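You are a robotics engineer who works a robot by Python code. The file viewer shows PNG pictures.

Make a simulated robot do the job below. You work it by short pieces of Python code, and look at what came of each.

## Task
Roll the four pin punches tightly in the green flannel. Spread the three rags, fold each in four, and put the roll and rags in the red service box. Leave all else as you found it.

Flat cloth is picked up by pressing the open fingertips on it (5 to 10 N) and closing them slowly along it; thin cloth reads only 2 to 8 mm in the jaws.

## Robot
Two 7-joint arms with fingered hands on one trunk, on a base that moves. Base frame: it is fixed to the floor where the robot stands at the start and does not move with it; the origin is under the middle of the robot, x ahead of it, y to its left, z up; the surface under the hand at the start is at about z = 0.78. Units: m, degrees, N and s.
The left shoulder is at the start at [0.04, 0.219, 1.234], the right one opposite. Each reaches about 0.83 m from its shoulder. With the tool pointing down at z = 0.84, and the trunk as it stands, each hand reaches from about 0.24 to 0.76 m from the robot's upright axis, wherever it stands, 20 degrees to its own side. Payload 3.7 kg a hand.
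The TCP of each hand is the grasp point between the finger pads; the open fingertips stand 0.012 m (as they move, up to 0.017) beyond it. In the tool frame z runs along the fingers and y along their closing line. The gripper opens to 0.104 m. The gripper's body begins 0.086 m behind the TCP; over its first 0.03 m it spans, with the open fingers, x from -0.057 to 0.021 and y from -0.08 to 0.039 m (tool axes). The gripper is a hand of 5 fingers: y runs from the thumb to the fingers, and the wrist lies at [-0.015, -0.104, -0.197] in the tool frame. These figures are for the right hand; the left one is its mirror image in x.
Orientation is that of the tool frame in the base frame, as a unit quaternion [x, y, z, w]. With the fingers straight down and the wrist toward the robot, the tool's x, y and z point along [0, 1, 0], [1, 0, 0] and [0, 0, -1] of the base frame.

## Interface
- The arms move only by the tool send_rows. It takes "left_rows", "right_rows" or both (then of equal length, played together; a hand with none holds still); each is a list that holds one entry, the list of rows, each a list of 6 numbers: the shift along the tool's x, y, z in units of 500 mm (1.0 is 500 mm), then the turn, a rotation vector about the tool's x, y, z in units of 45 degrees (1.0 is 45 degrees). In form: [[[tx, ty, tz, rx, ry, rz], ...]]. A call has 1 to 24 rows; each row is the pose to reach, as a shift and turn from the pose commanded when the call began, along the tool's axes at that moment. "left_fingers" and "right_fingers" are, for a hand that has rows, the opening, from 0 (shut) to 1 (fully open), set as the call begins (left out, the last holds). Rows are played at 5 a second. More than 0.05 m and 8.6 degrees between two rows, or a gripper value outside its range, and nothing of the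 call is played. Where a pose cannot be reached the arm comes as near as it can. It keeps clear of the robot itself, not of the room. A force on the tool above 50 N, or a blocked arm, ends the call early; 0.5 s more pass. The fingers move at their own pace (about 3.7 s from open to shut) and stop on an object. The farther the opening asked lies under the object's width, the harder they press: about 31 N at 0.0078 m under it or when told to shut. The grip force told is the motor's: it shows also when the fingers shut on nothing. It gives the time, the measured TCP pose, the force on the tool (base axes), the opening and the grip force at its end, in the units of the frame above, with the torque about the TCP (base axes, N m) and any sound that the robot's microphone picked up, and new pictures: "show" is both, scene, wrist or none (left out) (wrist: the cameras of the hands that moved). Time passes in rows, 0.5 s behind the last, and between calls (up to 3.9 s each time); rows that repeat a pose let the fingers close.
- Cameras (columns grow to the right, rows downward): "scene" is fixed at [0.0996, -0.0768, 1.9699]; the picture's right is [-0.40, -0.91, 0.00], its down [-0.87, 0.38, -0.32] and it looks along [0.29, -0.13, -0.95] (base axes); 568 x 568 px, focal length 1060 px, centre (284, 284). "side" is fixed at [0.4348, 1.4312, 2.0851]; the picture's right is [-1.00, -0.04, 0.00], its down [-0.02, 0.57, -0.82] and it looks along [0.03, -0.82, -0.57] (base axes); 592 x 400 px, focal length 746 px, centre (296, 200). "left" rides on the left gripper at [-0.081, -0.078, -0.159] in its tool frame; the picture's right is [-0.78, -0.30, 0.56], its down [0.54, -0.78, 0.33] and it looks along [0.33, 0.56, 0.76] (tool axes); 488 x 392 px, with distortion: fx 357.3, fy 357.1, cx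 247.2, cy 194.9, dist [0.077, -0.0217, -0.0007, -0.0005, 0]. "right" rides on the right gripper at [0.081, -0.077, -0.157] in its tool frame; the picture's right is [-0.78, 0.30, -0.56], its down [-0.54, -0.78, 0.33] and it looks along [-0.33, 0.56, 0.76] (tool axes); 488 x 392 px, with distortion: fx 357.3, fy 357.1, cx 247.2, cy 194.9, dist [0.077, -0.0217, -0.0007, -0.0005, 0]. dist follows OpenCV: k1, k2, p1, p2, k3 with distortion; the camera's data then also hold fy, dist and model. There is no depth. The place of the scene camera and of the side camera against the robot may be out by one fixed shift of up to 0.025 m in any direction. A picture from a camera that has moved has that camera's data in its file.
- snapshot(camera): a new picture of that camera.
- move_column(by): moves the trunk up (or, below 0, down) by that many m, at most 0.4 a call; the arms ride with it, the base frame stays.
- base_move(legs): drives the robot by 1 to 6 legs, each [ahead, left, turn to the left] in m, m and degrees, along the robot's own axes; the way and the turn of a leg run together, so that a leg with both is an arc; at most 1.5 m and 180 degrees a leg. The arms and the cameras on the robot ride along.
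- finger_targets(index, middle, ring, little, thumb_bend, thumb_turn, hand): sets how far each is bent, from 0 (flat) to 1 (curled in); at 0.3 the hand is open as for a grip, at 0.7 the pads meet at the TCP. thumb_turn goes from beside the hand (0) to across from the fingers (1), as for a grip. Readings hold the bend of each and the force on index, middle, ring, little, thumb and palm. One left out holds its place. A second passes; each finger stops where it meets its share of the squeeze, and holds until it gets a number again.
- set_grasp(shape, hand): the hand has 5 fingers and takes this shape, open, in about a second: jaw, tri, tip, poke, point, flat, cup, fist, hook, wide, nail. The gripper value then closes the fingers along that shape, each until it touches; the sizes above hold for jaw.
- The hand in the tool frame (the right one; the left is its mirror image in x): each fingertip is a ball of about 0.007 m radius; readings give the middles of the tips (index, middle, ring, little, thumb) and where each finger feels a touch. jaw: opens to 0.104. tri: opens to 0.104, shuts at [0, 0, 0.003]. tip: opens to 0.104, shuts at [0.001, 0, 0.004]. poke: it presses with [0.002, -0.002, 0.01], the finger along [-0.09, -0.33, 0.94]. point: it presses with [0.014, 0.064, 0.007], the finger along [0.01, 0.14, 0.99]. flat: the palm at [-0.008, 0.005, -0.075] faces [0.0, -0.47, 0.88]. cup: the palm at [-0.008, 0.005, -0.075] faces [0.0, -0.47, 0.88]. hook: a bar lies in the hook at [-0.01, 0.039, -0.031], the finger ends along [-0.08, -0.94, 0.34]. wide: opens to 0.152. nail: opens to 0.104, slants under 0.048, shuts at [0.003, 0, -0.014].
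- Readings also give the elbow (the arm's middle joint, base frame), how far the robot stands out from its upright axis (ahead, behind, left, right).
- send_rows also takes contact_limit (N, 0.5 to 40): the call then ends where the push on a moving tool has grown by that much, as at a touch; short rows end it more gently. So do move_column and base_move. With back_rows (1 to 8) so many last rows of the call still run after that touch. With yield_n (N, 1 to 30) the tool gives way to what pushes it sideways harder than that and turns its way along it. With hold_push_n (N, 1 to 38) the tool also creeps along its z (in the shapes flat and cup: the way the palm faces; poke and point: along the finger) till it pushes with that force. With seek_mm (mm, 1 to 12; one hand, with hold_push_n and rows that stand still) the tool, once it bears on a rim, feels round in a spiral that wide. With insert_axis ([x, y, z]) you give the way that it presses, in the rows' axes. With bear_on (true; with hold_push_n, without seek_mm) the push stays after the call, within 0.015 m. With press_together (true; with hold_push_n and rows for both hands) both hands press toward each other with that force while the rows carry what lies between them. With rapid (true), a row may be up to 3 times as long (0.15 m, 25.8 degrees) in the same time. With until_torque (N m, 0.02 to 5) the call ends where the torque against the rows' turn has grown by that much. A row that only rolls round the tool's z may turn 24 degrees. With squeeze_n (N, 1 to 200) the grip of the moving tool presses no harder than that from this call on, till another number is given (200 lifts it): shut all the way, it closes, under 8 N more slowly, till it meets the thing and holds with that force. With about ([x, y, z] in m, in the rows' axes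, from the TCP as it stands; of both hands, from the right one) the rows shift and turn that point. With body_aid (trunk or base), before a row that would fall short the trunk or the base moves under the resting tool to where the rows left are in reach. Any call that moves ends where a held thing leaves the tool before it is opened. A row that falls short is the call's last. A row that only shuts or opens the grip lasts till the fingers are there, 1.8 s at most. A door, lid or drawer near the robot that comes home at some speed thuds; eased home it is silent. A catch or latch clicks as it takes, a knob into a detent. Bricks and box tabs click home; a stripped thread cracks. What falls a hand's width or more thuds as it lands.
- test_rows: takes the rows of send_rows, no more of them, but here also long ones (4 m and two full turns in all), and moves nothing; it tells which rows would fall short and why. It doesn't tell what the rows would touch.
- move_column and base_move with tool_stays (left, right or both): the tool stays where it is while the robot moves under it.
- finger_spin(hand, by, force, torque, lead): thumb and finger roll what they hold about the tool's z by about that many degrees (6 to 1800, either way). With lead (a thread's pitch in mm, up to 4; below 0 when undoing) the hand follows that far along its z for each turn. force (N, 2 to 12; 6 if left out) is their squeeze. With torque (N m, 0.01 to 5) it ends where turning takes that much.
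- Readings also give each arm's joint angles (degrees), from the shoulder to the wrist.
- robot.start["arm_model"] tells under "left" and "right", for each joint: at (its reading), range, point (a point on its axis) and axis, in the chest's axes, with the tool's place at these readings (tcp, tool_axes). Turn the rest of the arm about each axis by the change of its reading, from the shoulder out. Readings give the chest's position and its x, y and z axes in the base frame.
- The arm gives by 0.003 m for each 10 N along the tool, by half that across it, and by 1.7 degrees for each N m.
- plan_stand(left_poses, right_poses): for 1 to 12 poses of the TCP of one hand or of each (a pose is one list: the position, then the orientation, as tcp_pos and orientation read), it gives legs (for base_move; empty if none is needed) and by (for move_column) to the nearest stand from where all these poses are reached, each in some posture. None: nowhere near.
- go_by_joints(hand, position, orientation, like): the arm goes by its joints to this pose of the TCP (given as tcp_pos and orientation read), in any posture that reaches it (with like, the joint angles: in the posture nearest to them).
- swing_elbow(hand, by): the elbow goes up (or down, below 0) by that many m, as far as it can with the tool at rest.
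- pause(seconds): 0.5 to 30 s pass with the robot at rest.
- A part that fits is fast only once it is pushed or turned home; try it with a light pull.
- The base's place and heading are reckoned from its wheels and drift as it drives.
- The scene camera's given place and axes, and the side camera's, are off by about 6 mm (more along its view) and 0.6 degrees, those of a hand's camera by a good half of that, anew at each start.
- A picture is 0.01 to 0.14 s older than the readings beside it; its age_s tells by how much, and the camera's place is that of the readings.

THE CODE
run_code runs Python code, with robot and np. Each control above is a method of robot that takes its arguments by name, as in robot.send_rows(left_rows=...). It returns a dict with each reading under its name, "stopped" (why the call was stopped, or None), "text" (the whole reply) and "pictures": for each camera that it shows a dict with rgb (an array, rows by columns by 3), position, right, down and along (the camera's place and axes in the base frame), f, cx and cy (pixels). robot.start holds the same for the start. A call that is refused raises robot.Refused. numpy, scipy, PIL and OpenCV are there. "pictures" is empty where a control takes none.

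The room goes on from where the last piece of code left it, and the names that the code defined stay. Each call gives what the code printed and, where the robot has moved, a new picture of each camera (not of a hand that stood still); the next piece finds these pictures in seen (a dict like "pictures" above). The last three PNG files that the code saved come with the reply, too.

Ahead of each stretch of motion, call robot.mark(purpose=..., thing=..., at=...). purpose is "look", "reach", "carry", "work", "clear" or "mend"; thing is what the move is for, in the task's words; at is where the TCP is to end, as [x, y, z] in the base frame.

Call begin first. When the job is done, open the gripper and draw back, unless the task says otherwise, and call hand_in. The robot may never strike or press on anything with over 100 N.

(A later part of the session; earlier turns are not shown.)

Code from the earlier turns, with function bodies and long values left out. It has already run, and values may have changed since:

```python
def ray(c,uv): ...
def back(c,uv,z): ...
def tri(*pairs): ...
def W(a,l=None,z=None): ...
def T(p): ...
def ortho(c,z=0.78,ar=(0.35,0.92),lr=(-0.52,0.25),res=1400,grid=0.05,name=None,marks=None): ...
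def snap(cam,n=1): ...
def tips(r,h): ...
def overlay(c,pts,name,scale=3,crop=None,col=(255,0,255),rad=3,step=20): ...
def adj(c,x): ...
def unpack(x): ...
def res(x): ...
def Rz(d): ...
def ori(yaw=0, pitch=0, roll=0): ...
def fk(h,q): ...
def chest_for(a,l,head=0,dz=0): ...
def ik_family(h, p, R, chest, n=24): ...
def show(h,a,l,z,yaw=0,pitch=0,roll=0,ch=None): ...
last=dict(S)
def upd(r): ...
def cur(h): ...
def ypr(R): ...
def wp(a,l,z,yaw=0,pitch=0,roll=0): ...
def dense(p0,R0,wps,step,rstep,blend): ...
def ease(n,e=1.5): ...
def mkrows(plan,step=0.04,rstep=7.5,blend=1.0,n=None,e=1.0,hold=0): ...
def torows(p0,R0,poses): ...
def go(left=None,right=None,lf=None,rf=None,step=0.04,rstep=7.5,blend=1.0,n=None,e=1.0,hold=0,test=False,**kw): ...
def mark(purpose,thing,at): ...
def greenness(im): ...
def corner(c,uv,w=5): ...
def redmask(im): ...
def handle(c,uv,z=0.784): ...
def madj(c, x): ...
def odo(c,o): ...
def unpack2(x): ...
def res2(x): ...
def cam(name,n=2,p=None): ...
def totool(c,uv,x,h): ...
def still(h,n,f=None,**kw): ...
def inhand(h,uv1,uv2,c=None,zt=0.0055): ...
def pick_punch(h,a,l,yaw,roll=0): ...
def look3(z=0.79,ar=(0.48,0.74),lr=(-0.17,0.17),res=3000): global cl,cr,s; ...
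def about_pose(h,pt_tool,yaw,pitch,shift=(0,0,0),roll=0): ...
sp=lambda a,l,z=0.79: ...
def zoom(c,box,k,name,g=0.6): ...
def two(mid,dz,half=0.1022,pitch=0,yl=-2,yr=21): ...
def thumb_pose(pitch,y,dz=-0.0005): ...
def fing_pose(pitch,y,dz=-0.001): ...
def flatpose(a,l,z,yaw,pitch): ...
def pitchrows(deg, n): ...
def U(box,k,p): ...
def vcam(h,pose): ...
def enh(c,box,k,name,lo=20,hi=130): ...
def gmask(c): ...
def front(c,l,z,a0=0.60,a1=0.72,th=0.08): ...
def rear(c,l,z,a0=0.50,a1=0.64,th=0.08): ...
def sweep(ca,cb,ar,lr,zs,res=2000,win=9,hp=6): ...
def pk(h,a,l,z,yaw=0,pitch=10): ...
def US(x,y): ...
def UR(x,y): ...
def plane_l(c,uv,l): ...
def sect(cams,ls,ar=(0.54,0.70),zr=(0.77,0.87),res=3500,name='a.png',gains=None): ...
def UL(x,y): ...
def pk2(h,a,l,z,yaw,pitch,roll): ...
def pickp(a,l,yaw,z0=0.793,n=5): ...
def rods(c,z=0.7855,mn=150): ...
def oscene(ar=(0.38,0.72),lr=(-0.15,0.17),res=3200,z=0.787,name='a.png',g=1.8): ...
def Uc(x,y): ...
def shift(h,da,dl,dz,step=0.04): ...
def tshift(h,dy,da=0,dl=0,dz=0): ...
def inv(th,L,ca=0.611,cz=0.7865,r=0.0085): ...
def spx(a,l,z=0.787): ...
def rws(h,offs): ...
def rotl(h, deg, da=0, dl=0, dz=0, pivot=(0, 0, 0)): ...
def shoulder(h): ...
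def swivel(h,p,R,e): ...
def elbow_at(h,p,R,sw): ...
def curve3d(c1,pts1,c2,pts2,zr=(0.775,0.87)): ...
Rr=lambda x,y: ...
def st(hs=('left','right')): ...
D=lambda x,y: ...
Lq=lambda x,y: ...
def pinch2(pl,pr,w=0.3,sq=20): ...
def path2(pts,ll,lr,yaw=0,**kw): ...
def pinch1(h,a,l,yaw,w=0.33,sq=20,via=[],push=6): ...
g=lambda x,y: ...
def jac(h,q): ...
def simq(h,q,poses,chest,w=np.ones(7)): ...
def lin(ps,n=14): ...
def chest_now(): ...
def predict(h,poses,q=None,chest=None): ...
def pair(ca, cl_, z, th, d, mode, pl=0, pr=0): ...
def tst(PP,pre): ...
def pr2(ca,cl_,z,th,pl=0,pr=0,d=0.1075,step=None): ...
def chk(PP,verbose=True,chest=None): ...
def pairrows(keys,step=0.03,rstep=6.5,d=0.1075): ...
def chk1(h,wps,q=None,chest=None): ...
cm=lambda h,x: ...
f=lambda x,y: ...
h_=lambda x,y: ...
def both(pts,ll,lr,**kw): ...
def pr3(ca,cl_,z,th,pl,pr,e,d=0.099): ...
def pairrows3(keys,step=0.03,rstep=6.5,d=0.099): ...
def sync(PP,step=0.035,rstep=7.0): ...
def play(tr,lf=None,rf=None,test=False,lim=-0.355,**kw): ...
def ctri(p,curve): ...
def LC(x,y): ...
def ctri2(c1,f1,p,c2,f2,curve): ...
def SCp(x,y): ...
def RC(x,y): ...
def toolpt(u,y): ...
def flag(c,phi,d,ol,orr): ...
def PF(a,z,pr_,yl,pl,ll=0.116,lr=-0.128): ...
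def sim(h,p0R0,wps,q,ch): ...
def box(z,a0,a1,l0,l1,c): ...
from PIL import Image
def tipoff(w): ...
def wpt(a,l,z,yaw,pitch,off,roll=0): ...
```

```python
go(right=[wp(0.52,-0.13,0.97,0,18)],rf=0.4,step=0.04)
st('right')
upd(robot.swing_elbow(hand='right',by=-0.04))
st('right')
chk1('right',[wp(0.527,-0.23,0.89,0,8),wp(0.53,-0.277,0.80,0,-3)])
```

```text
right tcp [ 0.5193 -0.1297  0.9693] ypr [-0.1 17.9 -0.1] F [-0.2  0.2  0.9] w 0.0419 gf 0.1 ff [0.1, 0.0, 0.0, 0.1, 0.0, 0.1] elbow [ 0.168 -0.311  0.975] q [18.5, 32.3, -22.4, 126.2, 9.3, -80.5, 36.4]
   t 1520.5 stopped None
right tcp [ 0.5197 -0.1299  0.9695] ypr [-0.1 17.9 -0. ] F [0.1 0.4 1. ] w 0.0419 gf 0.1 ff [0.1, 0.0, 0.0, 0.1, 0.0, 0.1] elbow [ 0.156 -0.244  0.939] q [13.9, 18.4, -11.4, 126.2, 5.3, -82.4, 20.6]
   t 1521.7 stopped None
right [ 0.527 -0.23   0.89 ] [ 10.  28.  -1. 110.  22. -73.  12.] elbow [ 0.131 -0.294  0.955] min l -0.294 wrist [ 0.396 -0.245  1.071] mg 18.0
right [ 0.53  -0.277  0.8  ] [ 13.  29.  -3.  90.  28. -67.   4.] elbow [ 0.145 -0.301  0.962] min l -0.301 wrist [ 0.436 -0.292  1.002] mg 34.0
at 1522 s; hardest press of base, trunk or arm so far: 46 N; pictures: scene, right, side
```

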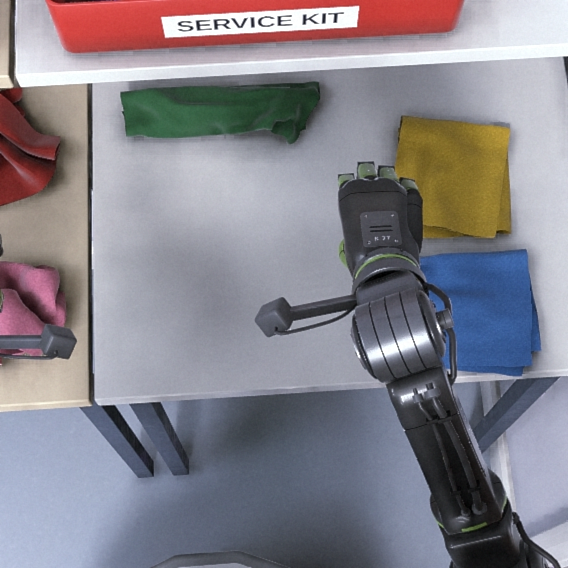

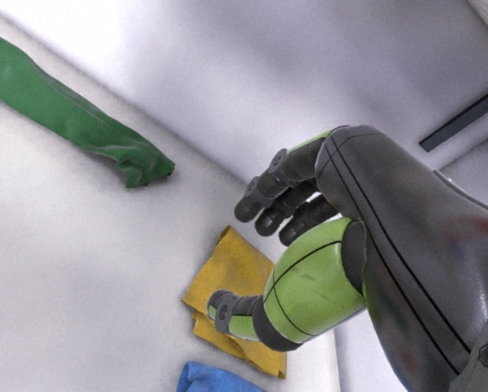

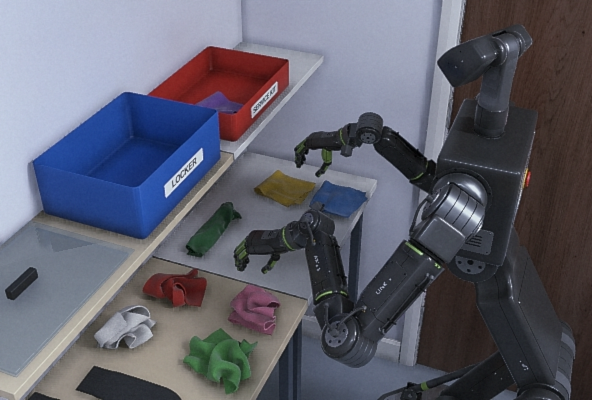

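```python
go(right=[wp(0.528,-0.24,0.88,0,6),wp(0.532,-0.275,0.812,0,-3)],rf=0.38,step=0.035)
st('right');print(T(tips(last,'right').T).T.round(4))
cr=cam('right',3)
Image.fromarray(cr['rgb']).resize((976,784),Image.LANCZOS).save('b.png')
tp=T(tips(last,'right').T).T
ortho(cr,0.783,(0.44,0.66),(-0.38,-0.16),3600,0.02,'a.png',marks=tp);
```

```text
right tcp [ 0.5319 -0.2748  0.8117] ypr [ 0.3 -3.1  0.4] F [-0.4  0.4  0.9] w 0.0398 gf 0.0 ff [0.1, 0.1, 0.1, 0.1, 0.1, 0.0] elbow [ 0.148 -0.303  0.963] q [13.4, 29.6, -2.9, 92.0, 28.2, -69.8, 4.5]
   t 1523.6 stopped None
[[ 0.5577 -0.2691  0.8063]
 [ 0.5564 -0.2857  0.8055]
 [ 0.5584 -0.3011  0.8104]
 [ 0.562  -0.318   0.8214]
 [ 0.5032 -0.2753  0.8108]]
Traceback (most recent call last):
  File "code548", line 6, in <module>
    ortho(cr,0.783,(0.44,0.66),(-0.38,-0.16),3600,0.02,'a.png',marks=tp);
    ~~~~~^^^^^^^^^^^^^^^^^^^^^^^^^^^^^^^^^^^^^^^^^^^^^^^^^^^^^^^^^^^^^^^
  File "code3", line 23, in ortho
    for m in (marks or []):
              ^^^^^^^^^^^
ValueError: The truth value of an array with more than one element is ambiguous. Use a.any() or a.all()
at 1524 s; hardest press of base, trunk or arm so far: 46 N; pictures: scene, right, side, b.png
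```

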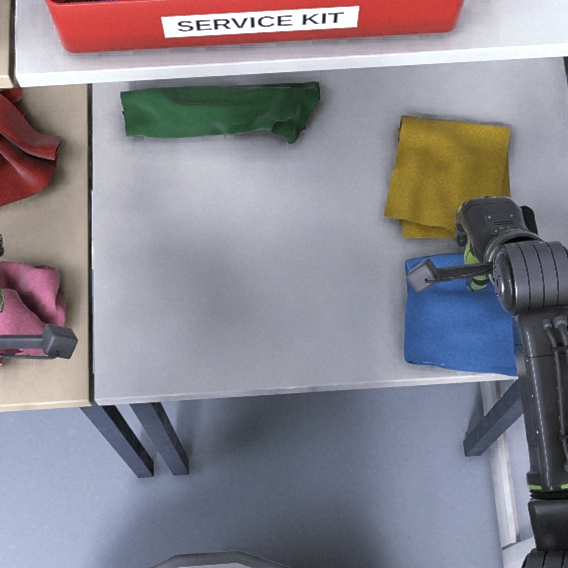

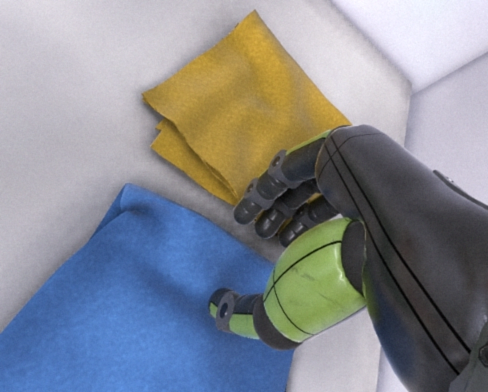

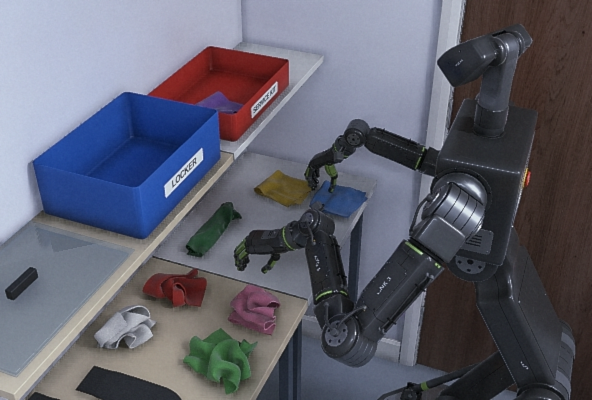

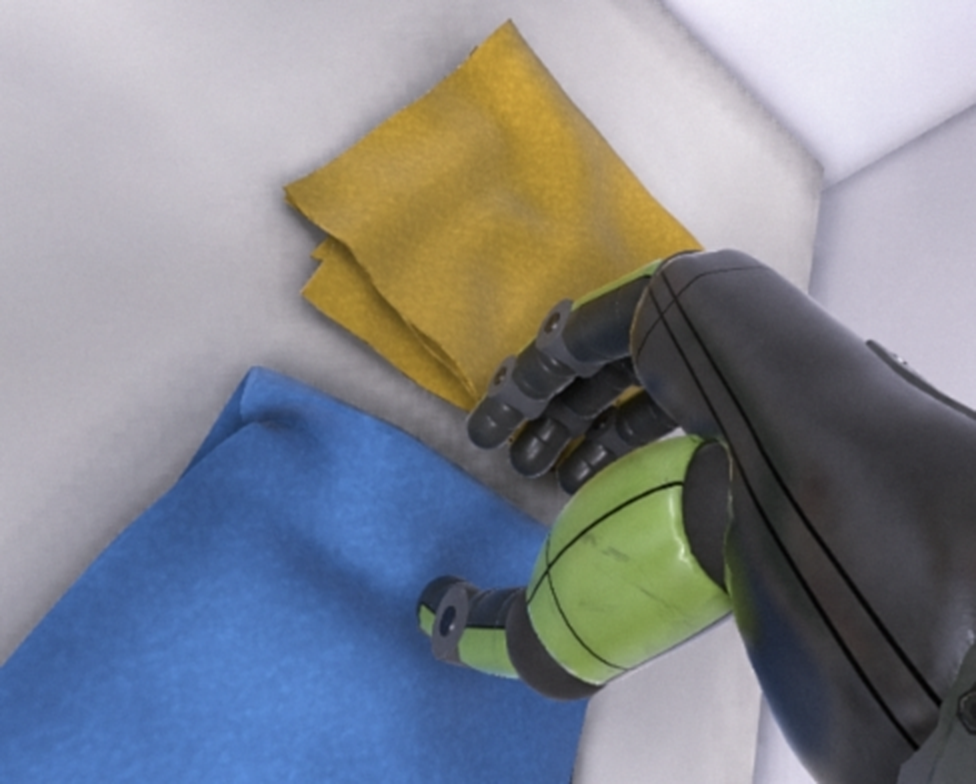

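```python
ortho(cr,0.783,(0.44,0.66),(-0.38,-0.16),3600,0.02,'a.png',marks=list(tp));
```

```text
at 1524 s; hardest press of base, trunk or arm so far: 46 N; pictures: a.png
```

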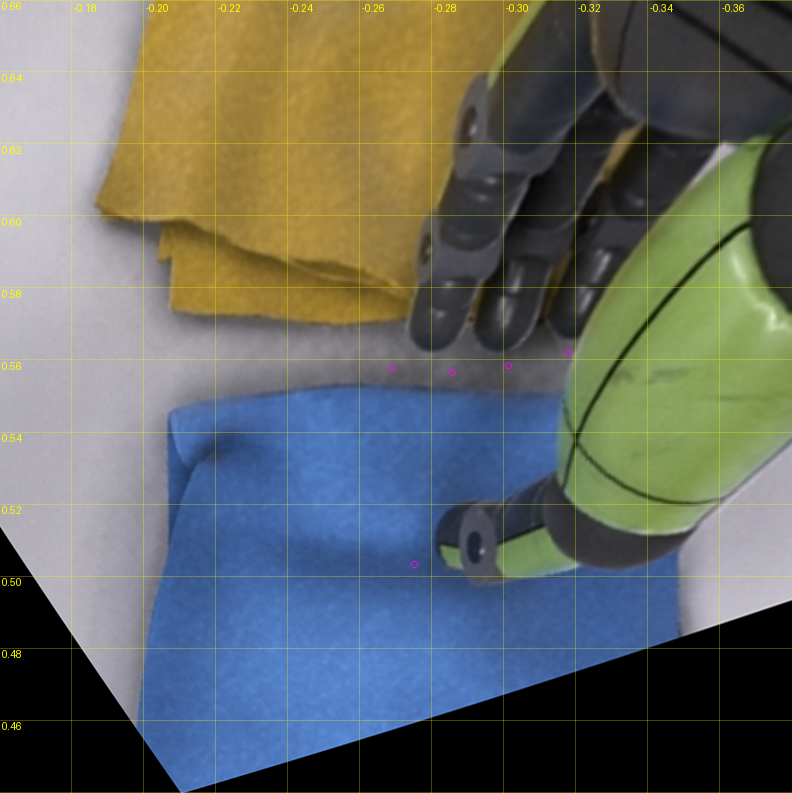

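```python
go(right=[wp(0.533,-0.273,0.794,0,-3)],step=0.009)
still('right',4,None,hold_push_n=5);st('right')
still('right',10,0.0,hold_push_n=5,squeeze_n=21);st('right')
cr=cam('right',3)
Image.fromarray(cr['rgb']).resize((976,784),Image.LANCZOS).save('b.png')
```

```text
right tcp [ 0.5325 -0.2732  0.7898] ypr [-0.3 -3.1 -0.1] F [-0.2  0.3  1.2] w 0.0398 gf 0.0 ff [0.0, 0.0, 0.0, 0.0, 0.0, 0.0] elbow [ 0.146 -0.297  0.959] q [12.8, 28.3, -3.8, 89.2, 26.2, -66.4, 4.5]
   t 1525.7 stopped None
right tcp [ 0.5333 -0.2729  0.7901] ypr [-0.3 -3.  -0.1] F [-0.6  0.4  4.9] w 0.0 gf 21.1 ff [0.0, 0.1, 0.0, 0.0, 0.0, 0.0] elbow [ 0.147 -0.296  0.959] q [13.0, 28.2, -3.9, 89.0, 26.1, -66.3, 4.5]
   t 1529.7 stopped None
at 1530 s; hardest press of base, trunk or arm so far: 46 N; pictures: scene, right, side, b.png
```

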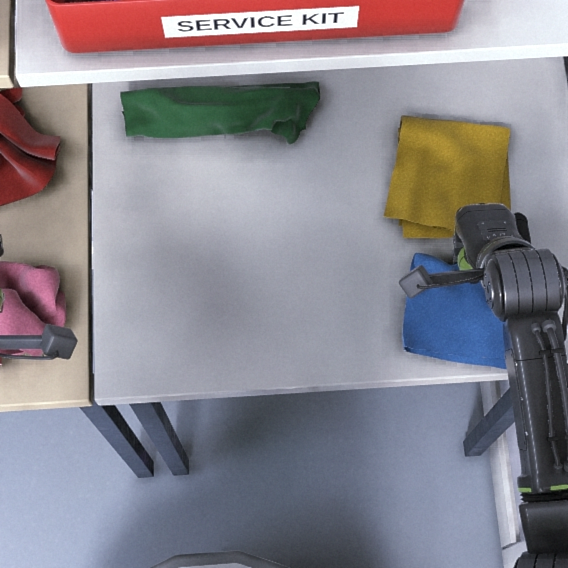

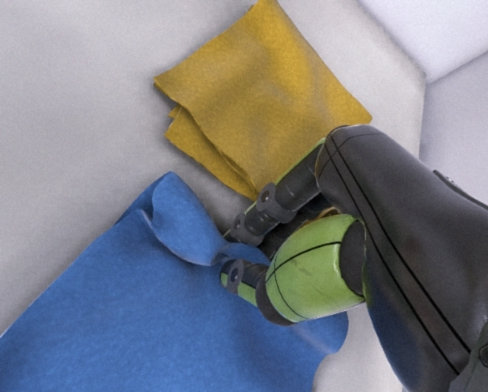

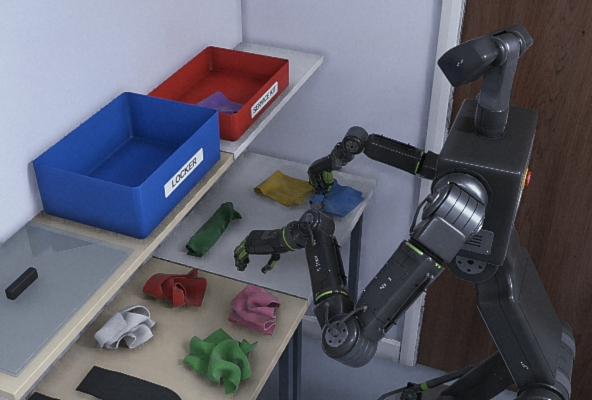

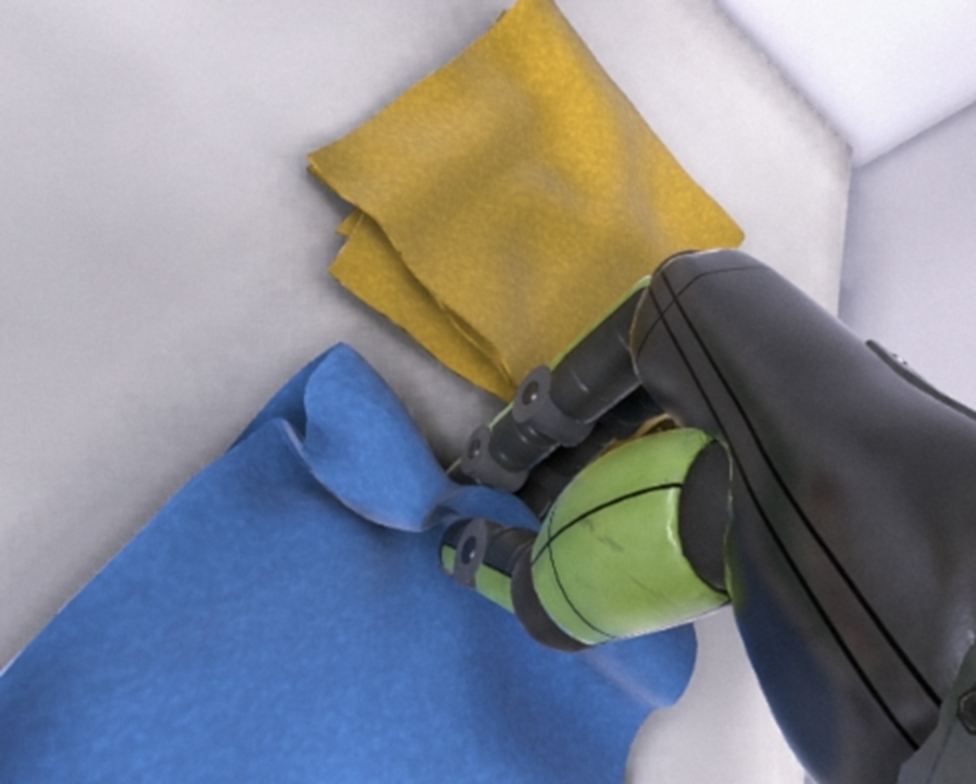

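```python
mark('carry','folded blue rag to the red service box',[0.75,-0.135,1.197])
go(right=[wp(0.53,-0.27,0.84,0,0),wp(0.51,-0.25,0.90,0,8),wp(0.51,-0.20,0.97,0,16)],step=0.025)
st('right')
cr=cam('right',3);cd=cam('side',4)
Image.fromarray(cr['rgb']).resize((976,784),Image.LANCZOS).save('b.png')
enh(cd,(230,90,400,240),6,'a.png',10,170)
chk1('right',[wp(0.52,-0.15,1.10,0,28),wp(0.535,-0.135,1.275,0,42),wp(0.60,-0.135,1.282,0,34),wp(0.68,-0.135,1.265,0,23),wp(0.735,-0.135,1.228,0,17),wp(0.755,-0.135,1.198,0,17)])
```

```text
right tcp [ 0.5089 -0.1995  0.9674] ypr [ 0.2 16.2  0.2] F [-0.2  0.6  0.6] w 0.0 gf 21.2 ff [0.0, 0.0, 0.1, 0.0, 0.0, 0.0] elbow [ 0.132 -0.295  0.953] q [9.6, 27.6, -1.0, 126.0, 18.6, -79.5, 17.5]
   t 1532.3 stopped None
right [ 0.52 -0.15  1.1 ] [ 28.  24.  -8. 134.  13. -93.  22.] elbow [ 0.216 -0.271  0.979] min l -0.294 wrist [ 0.335 -0.165  1.225] mg 10.0
right [ 0.535 -0.135  1.275] [  56.   20.  -10.  131.   14. -103.   21.] elbow [ 0.321 -0.251  1.076] min l -0.271 wrist [ 0.325 -0.15   1.352] mg 9.0
right [ 0.6   -0.135  1.282] [  64.   18.  -13.  111.   15. -100.   18.] elbow [ 0.344 -0.237  1.113] min l -0.251 wrist [ 0.403 -0.15   1.387] mg 12.0
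right [ 0.68  -0.135  1.265] [ 73.  14. -16.  84.  16. -94.  14.] elbow [ 0.364 -0.216  1.158] min l -0.237 wrist [ 0.507 -0.15   1.406] mg 15.0
right [ 0.735 -0.135  1.228] [ 78.  11. -17.  64.  16. -85.  11.] elbow [ 0.372 -0.199  1.182] min l -0.216 wrist [ 0.577 -0.15   1.386] mg 21.0
right [ 0.755 -0.135  1.198] [ 77.  11. -18.  59.  16. -79.  10.] elbow [ 0.371 -0.195  1.175] min l -0.199 wrist [ 0.597 -0.15   1.356] mg 30.0
at 1534 s; hardest press of base, trunk or arm so far: 46 N; pictures: scene, right, side, b.png, a.png
```

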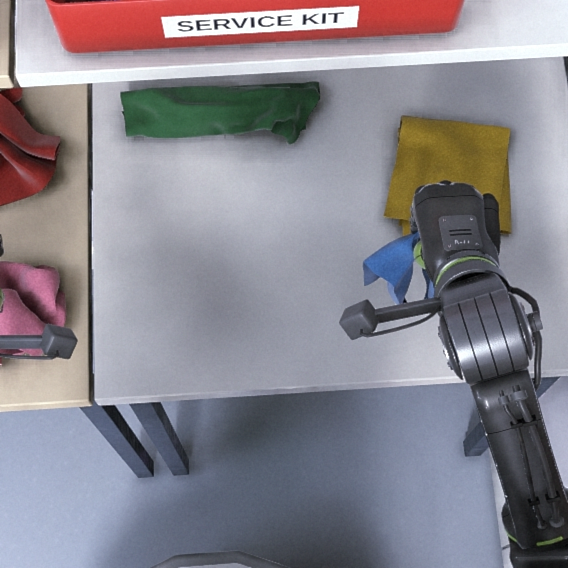

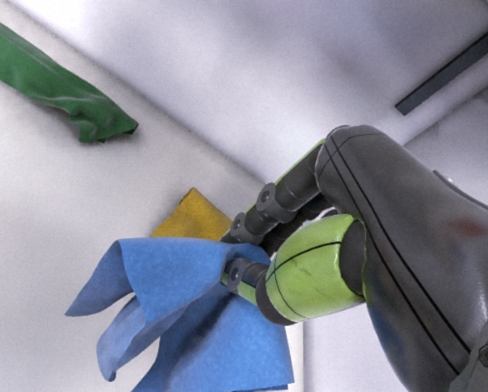

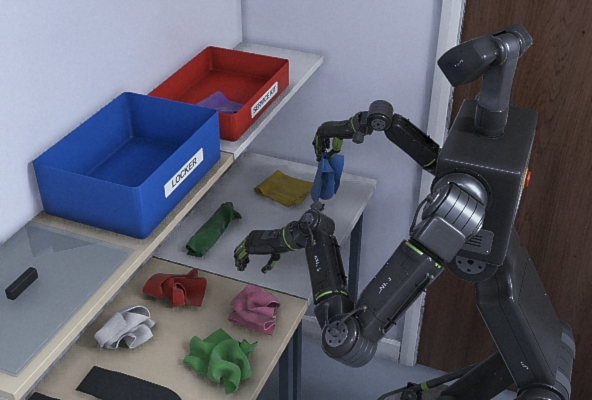

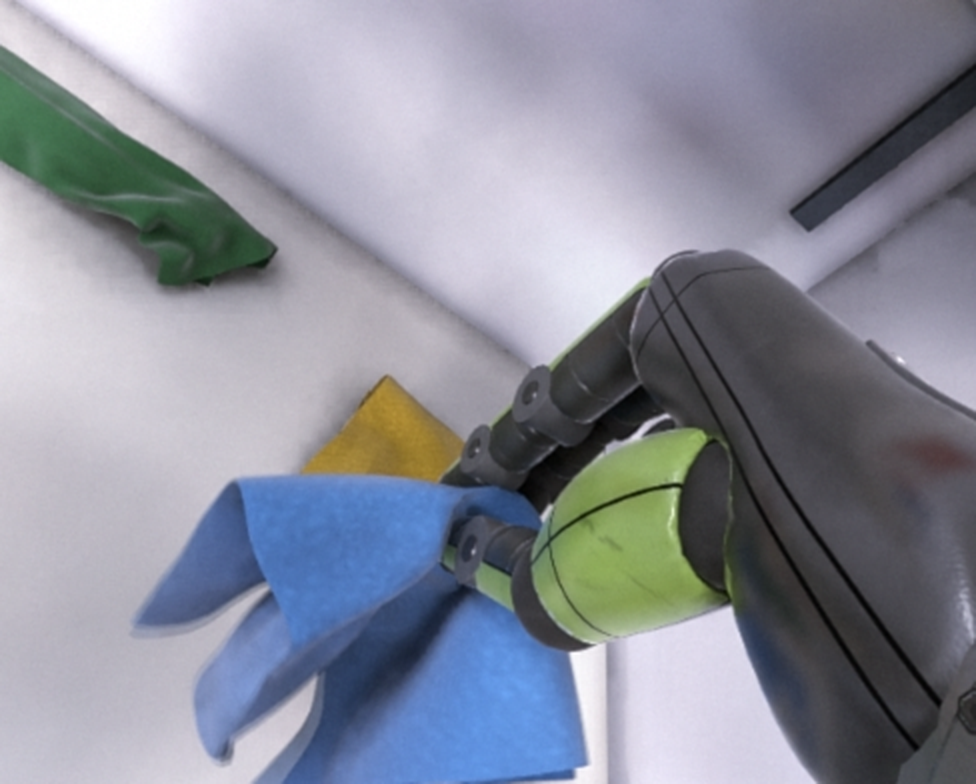

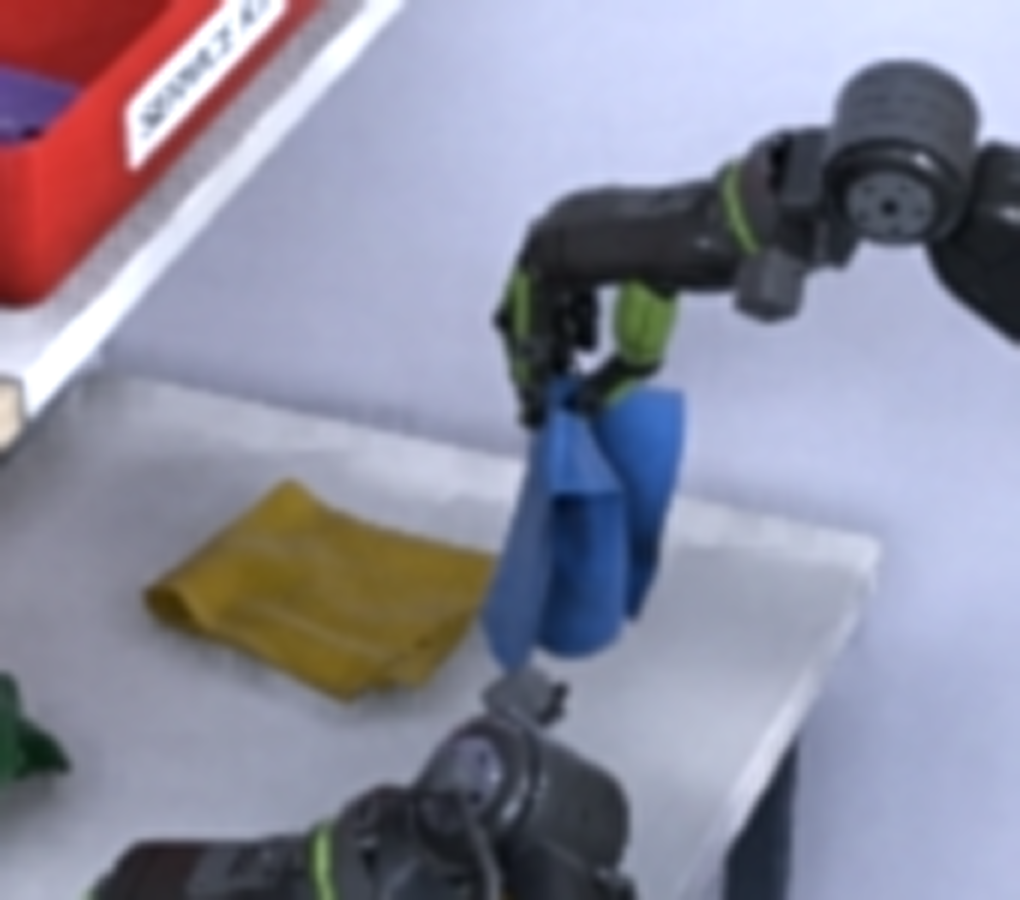

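```python
go(right=[wp(0.518,-0.15,1.10,0,28),wp(0.535,-0.128,1.275,0,42)],step=0.035)
st('right')
cr=cam('right',2)
Image.fromarray(cr['rgb']).resize((976,784),Image.LANCZOS).save('c.png')
go(right=[wp(0.60,-0.128,1.278,0,34),wp(0.67,-0.128,1.262,0,24)],step=0.02)
st('right')
cr=cam('right',3);cd=cam('side',4)
Image.fromarray(cr['rgb']).resize((976,784),Image.LANCZOS).save('b.png')
enh(cd,(160,10,360,170),6,'a.png',10,170)
```

```text
right tcp [ 0.5364 -0.1267  1.2735] ypr [ 0.1 41.8 -0.5] F [-0.1  0.3  0.5] w 0.0 gf 20.9 ff [0.1, 0.0, 0.0, 0.0, 0.0, 0.0] elbow [ 0.325 -0.245  1.078] q [56.6, 19.2, -12.2, 131.0, 11.7, -104.5, 21.7]
   t 1537.2 stopped None
right tcp [ 0.6685 -0.1274  1.2626] ypr [ 0.3 24.   0.3] F [-0.2  0.3  0.3] w 0.0 gf 20.9 ff [0.0, 0.0, 0.1, 0.1, 0.0, 0.1] elbow [ 0.362 -0.216  1.148] q [71.5, 13.9, -15.3, 89.5, 15.5, -96.0, 15.2]
   t 1539.4 stopped None
at 1540 s; hardest press of base, trunk or arm so far: 46 N; pictures: scene, right, side, c.png, b.png, a.png
```

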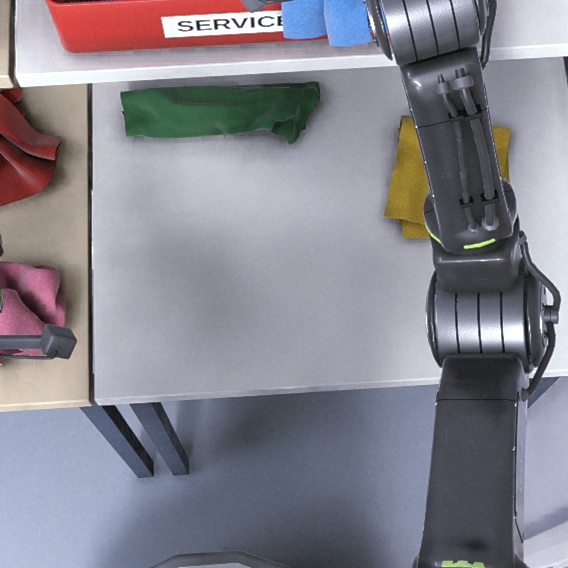

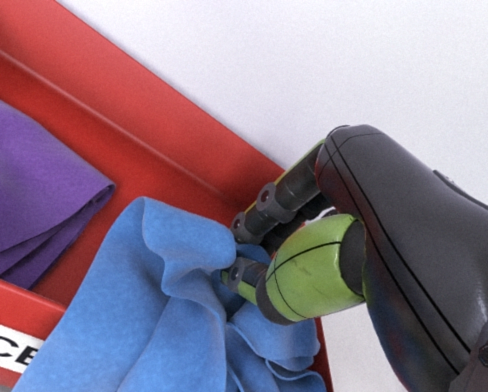

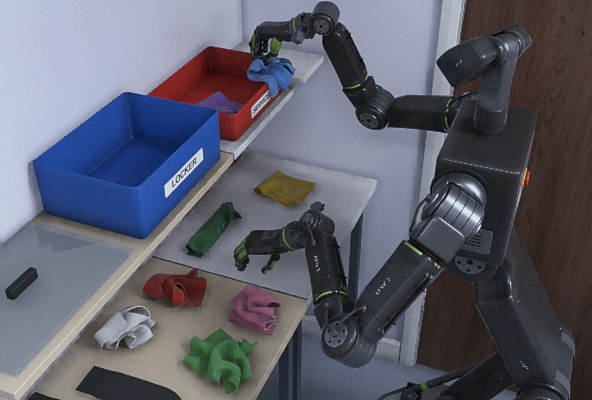

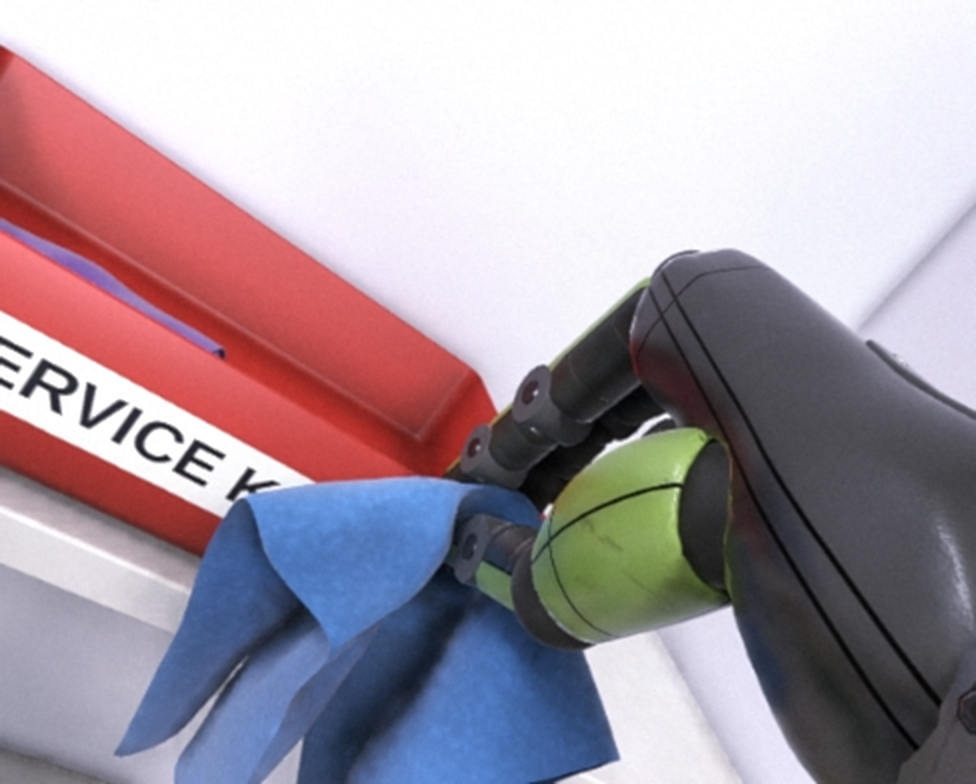

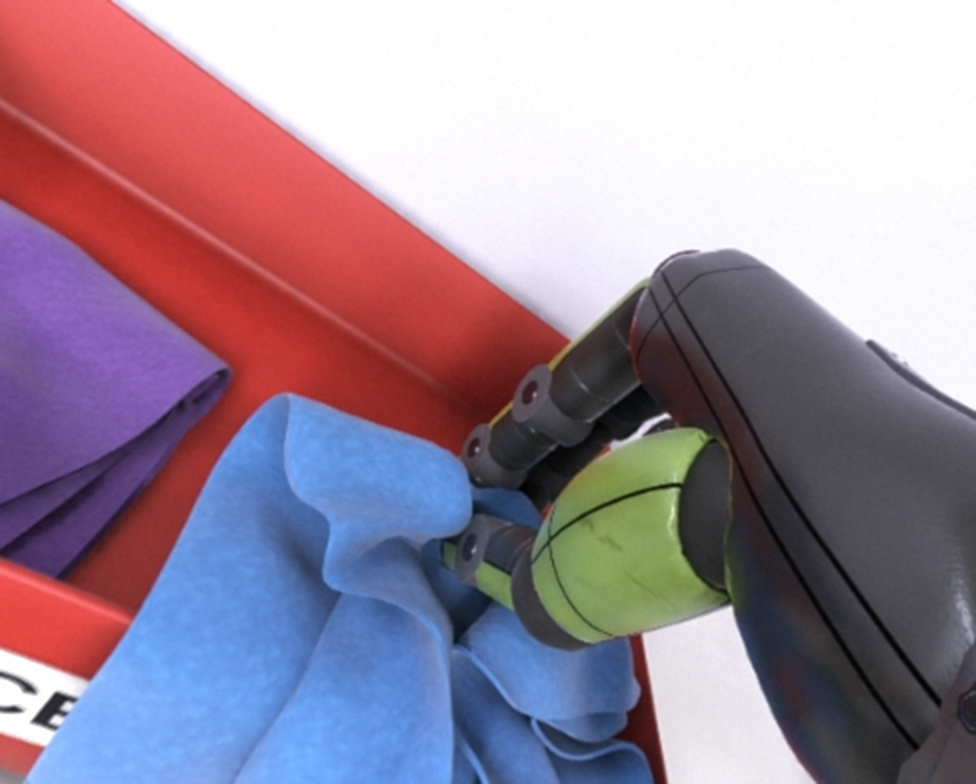

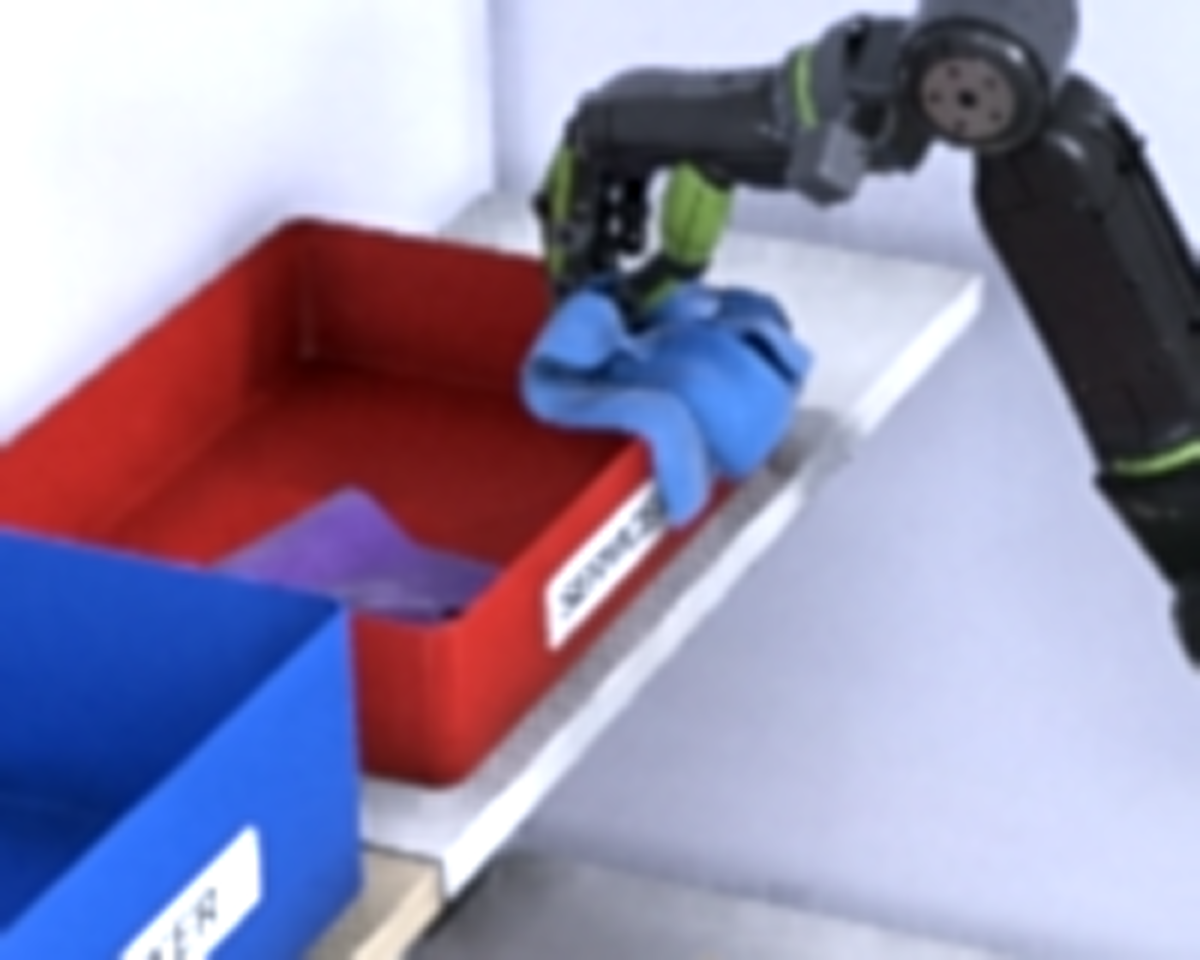

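```python
go(right=[wp(0.735,-0.128,1.235,0,18),wp(0.762,-0.128,1.212,0,18),wp(0.768,-0.128,1.198,0,18)],step=0.018)
st('right')
cr=cam('right',3);cd=cam('side',4)
Image.fromarray(cr['rgb']).resize((976,784),Image.LANCZOS).save('b.png')
enh(cd,(160,10,360,170),6,'a.png',10,170)
```

```text
right tcp [ 0.769  -0.1284  1.1978] ypr [-0.3 18.1 -0.2] F [-0.3 -0.   1.4] w 0.0 gf 21.0 ff [0.0, 0.0, 0.0, 0.0, 0.0, 0.1] elbow [ 0.373 -0.196  1.183] q [78.6, 10.7, -21.4, 55.9, 17.1, -75.8, 12.4]
   t 1542.1 stopped None
at 1542 s; hardest press of base, trunk or arm so far: 46 N; pictures: scene, right, side, b.png, a.png
```

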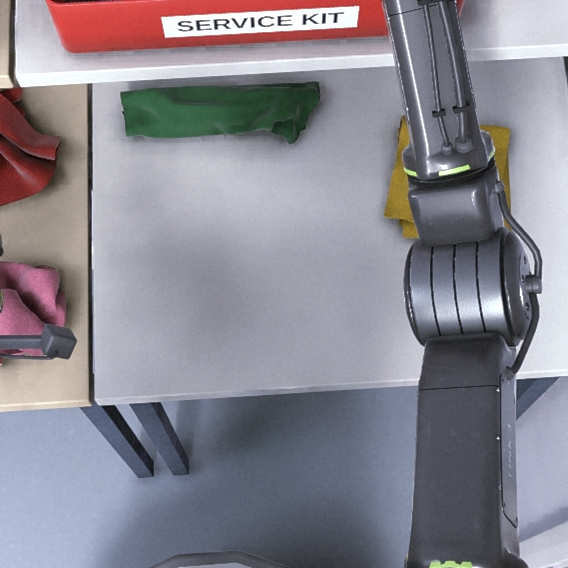

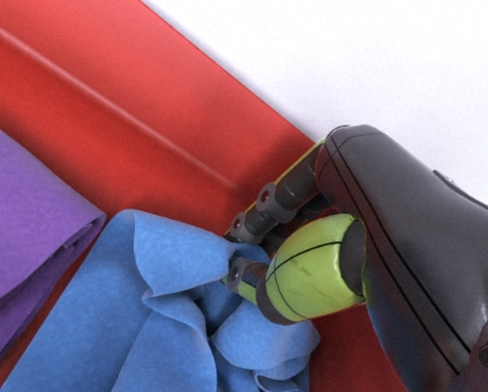

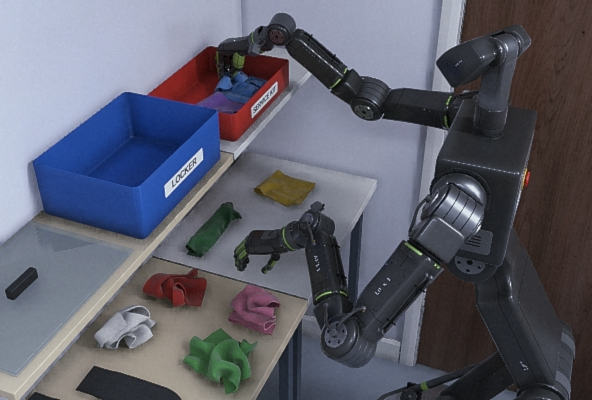

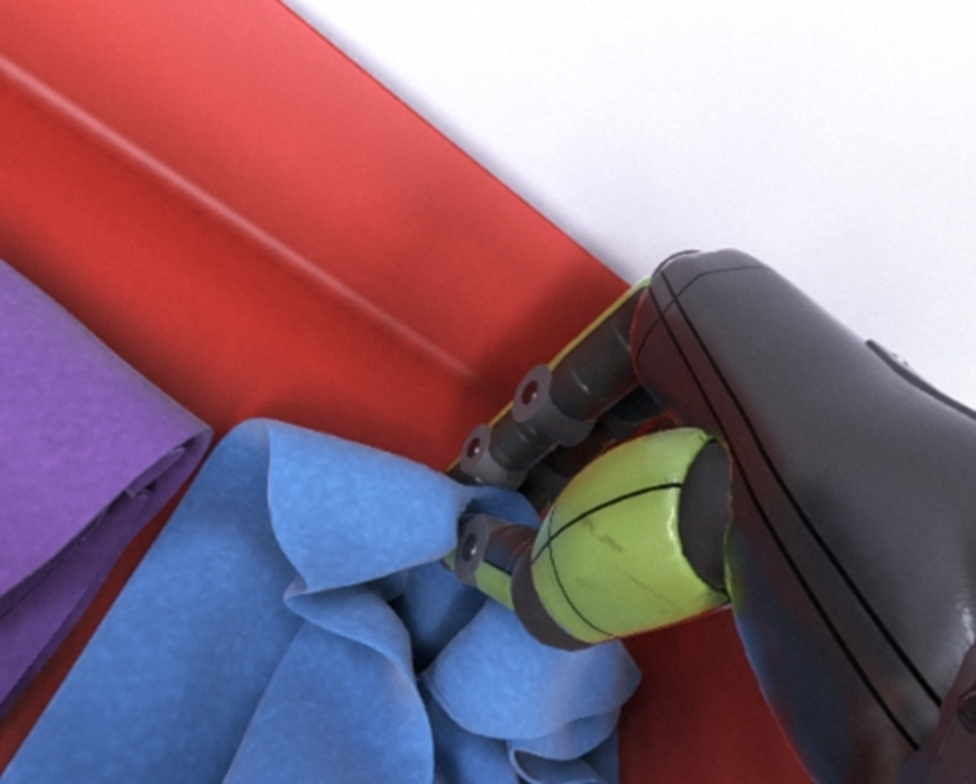

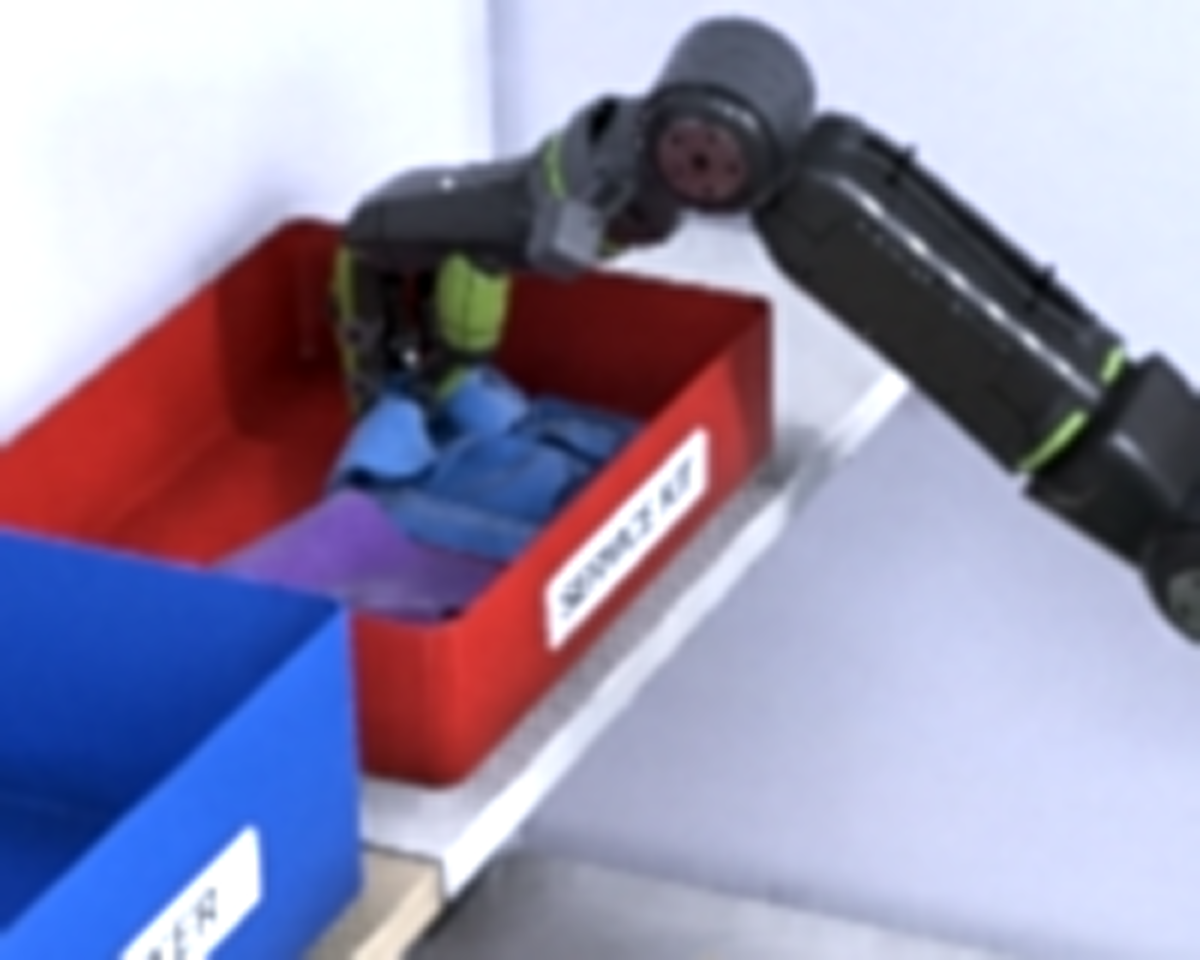

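```python
OUT=[wp(0.725,-0.128,1.262,0,18),wp(0.665,-0.128,1.315,0,25),wp(0.56,-0.12,1.335,0,44),wp(0.515,-0.10,1.25,0,44),wp(0.47,-0.07,1.08,0,36),wp(0.40,-0.045,0.945,0,32)]
LAY=[wp(0.43,-0.04,0.90,0,26),wp(0.485,-0.04,0.845,0,16),wp(0.527,-0.04,0.803,0,8)]
chk1('right',OUT+LAY)
```

```text
right [ 0.725 -0.128  1.262] [ 82.  12. -20.  65.  19. -88.  13.] elbow [ 0.375 -0.203  1.201] min l -0.203 wrist [ 0.565 -0.143  1.417] mg 27.0
right [ 0.665 -0.128  1.315] [ 80.  15. -18.  84.  19. -97.  17.] elbow [ 0.37  -0.22   1.192] min l -0.220 wrist [ 0.487 -0.143  1.45 ] mg 18.0
right [ 0.56  -0.12   1.335] [  68.   20.  -16.  121.   15. -102.   24.] elbow [ 0.35  -0.248  1.133] min l -0.248 wrist [ 0.348 -0.135  1.404] mg 13.0
right [ 0.515 -0.1    1.25 ] [  53.   22.  -19.  138.    8. -104.   29.] elbow [ 0.312 -0.254  1.061] min l -0.254 wrist [ 0.303 -0.115  1.319] mg 6.0
right [ 0.47 -0.07  1.08] [ 23.  25. -32. 145. -11. -92.  39.] elbow [ 0.193 -0.272  0.965] min l -0.272 wrist [ 0.27  -0.085  1.178] mg -1.0
right [ 0.4   -0.045  0.945] [ -3.  29. -45. 142. -36. -75.  53.] elbow [ 0.065 -0.291  0.943] min l -0.291 wrist [ 0.207 -0.06   1.057] mg -2.0
right [ 0.43 -0.04  0.9 ] [  2.  28. -43. 132. -28. -73.  54.] elbow [ 0.087 -0.282  0.94 ] min l -0.291 wrist [ 0.25  -0.055  1.031] mg 2.0
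right [ 0.485 -0.04   0.845] [ 11.  24. -41. 116. -13. -71.  50.] elbow [ 0.136 -0.265  0.941] min l -0.282 wrist [ 0.33  -0.055  1.006] mg 12.0
right [ 0.527 -0.04   0.803] [ 19.  21. -40. 100.  -3. -68.  46.] elbow [ 0.176 -0.246  0.947] min l -0.265 wrist [ 0.396 -0.055  0.984] mg 28.0
at 1542 s; hardest press of base, trunk or arm so far: 46 N; pictures: none, as the robot has not moved
```

```python
OUT=[wp(0.725,-0.128,1.262,0,18),wp(0.665,-0.128,1.315,0,25),wp(0.56,-0.12,1.335,0,42),wp(0.525,-0.105,1.25,0,40),wp(0.485,-0.08,1.08,0,25),wp(0.41,-0.06,0.945,0,12)]
LAY=[wp(0.435,-0.055,0.90,0,11),wp(0.487,-0.05,0.845,0,9),wp(0.527,-0.05,0.803,0,6)]
chk1('right',OUT+LAY)
```

```text
right [ 0.725 -0.128  1.262] [ 82.  12. -20.  65.  19. -88.  13.] elbow [ 0.375 -0.203  1.201] min l -0.203 wrist [ 0.565 -0.143  1.417] mg 27.0
right [ 0.665 -0.128  1.315] [ 80.  15. -18.  84.  19. -97.  17.] elbow [ 0.37  -0.22   1.192] min l -0.220 wrist [ 0.487 -0.143  1.45 ] mg 18.0
right [ 0.56  -0.12   1.335] [  70.   20.  -16.  120.   16. -104.   24.] elbow [ 0.353 -0.246  1.14 ] min l -0.246 wrist [ 0.35  -0.135  1.412] mg 11.0
right [ 0.525 -0.105  1.25 ] [  55.   21.  -18.  134.   12. -106.   28.] elbow [ 0.32  -0.253  1.072] min l -0.253 wrist [ 0.318 -0.12   1.334] mg 9.0
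right [ 0.485 -0.08   1.08 ] [  31.   23.  -26.  140.    4. -102.   35.] elbow [ 0.233 -0.259  0.983] min l -0.259 wrist [ 0.307 -0.095  1.215] mg 4.0
right [ 0.41  -0.06   0.945] [ 10.  25. -34. 141.  -5. -97.  42.] elbow [ 0.134 -0.271  0.943] min l -0.271 wrist [ 0.267 -0.075  1.116] mg 2.0
right [ 0.435 -0.055  0.9  ] [  9.  25. -35. 131.  -6. -87.  43.] elbow [ 0.127 -0.27   0.941] min l -0.271 wrist [ 0.295 -0.07   1.074] mg 3.0
right [ 0.487 -0.05   0.845] [ 13.  22. -36. 115.  -4. -76.  43.] elbow [ 0.146 -0.256  0.94 ] min l -0.270 wrist [ 0.353 -0.065  1.023] mg 13.0
right [ 0.527 -0.05   0.803] [ 18.  20. -36. 100.  -1. -69.  41.] elbow [ 0.172 -0.241  0.943] min l -0.256 wrist [ 0.402 -0.065  0.988] mg 29.0
at 1542 s; hardest press of base, trunk or arm so far: 46 N; pictures: none, as the robot has not moved
```

```python
mark('mend','blue rag: redo the second fold on the bench',[0.527,-0.05,0.803])
go(right=OUT[:5],step=0.035)
st('right')
go(right=OUT[5:]+LAY,step=0.028)
st('right')
cs=cam('scene',3);cr=cam('right',3);cd=cam('side',4)
Image.fromarray(cr['rgb']).resize((976,784),Image.LANCZOS).save('b.png')
enh(cd,(160,30,380,270),4,'a.png',10,170)
```

```text
right tcp [ 0.4848 -0.0816  1.0804] ypr [ 0.3 25.  -0.3] F [0.3 0.6 0.8] w 0.0 gf 21.0 ff [0.1, 0.1, 0.0, 0.0, 0.0, 0.0] elbow [ 0.233 -0.259  0.983] q [31.3, 22.4, -25.6, 139.7, 3.6, -103.0, 34.2]
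   t 1546.0 stopped None
right tcp [ 0.5266 -0.0481  0.8028] ypr [0.2 6.  0.3] F [-0.1  0.5  1.2] w 0.0 gf 20.7 ff [0.1, 0.0, 0.1, 0.0, 0.0, 0.0] elbow [ 0.17  -0.24   0.942] q [17.3, 19.0, -35.7, 100.3, -1.1, -68.8, 41.0]
   t 1549.3 stopped None
at 1549 s; hardest press of base, trunk or arm so far: 46 N; pictures: scene, right, side, b.png, a.png
```

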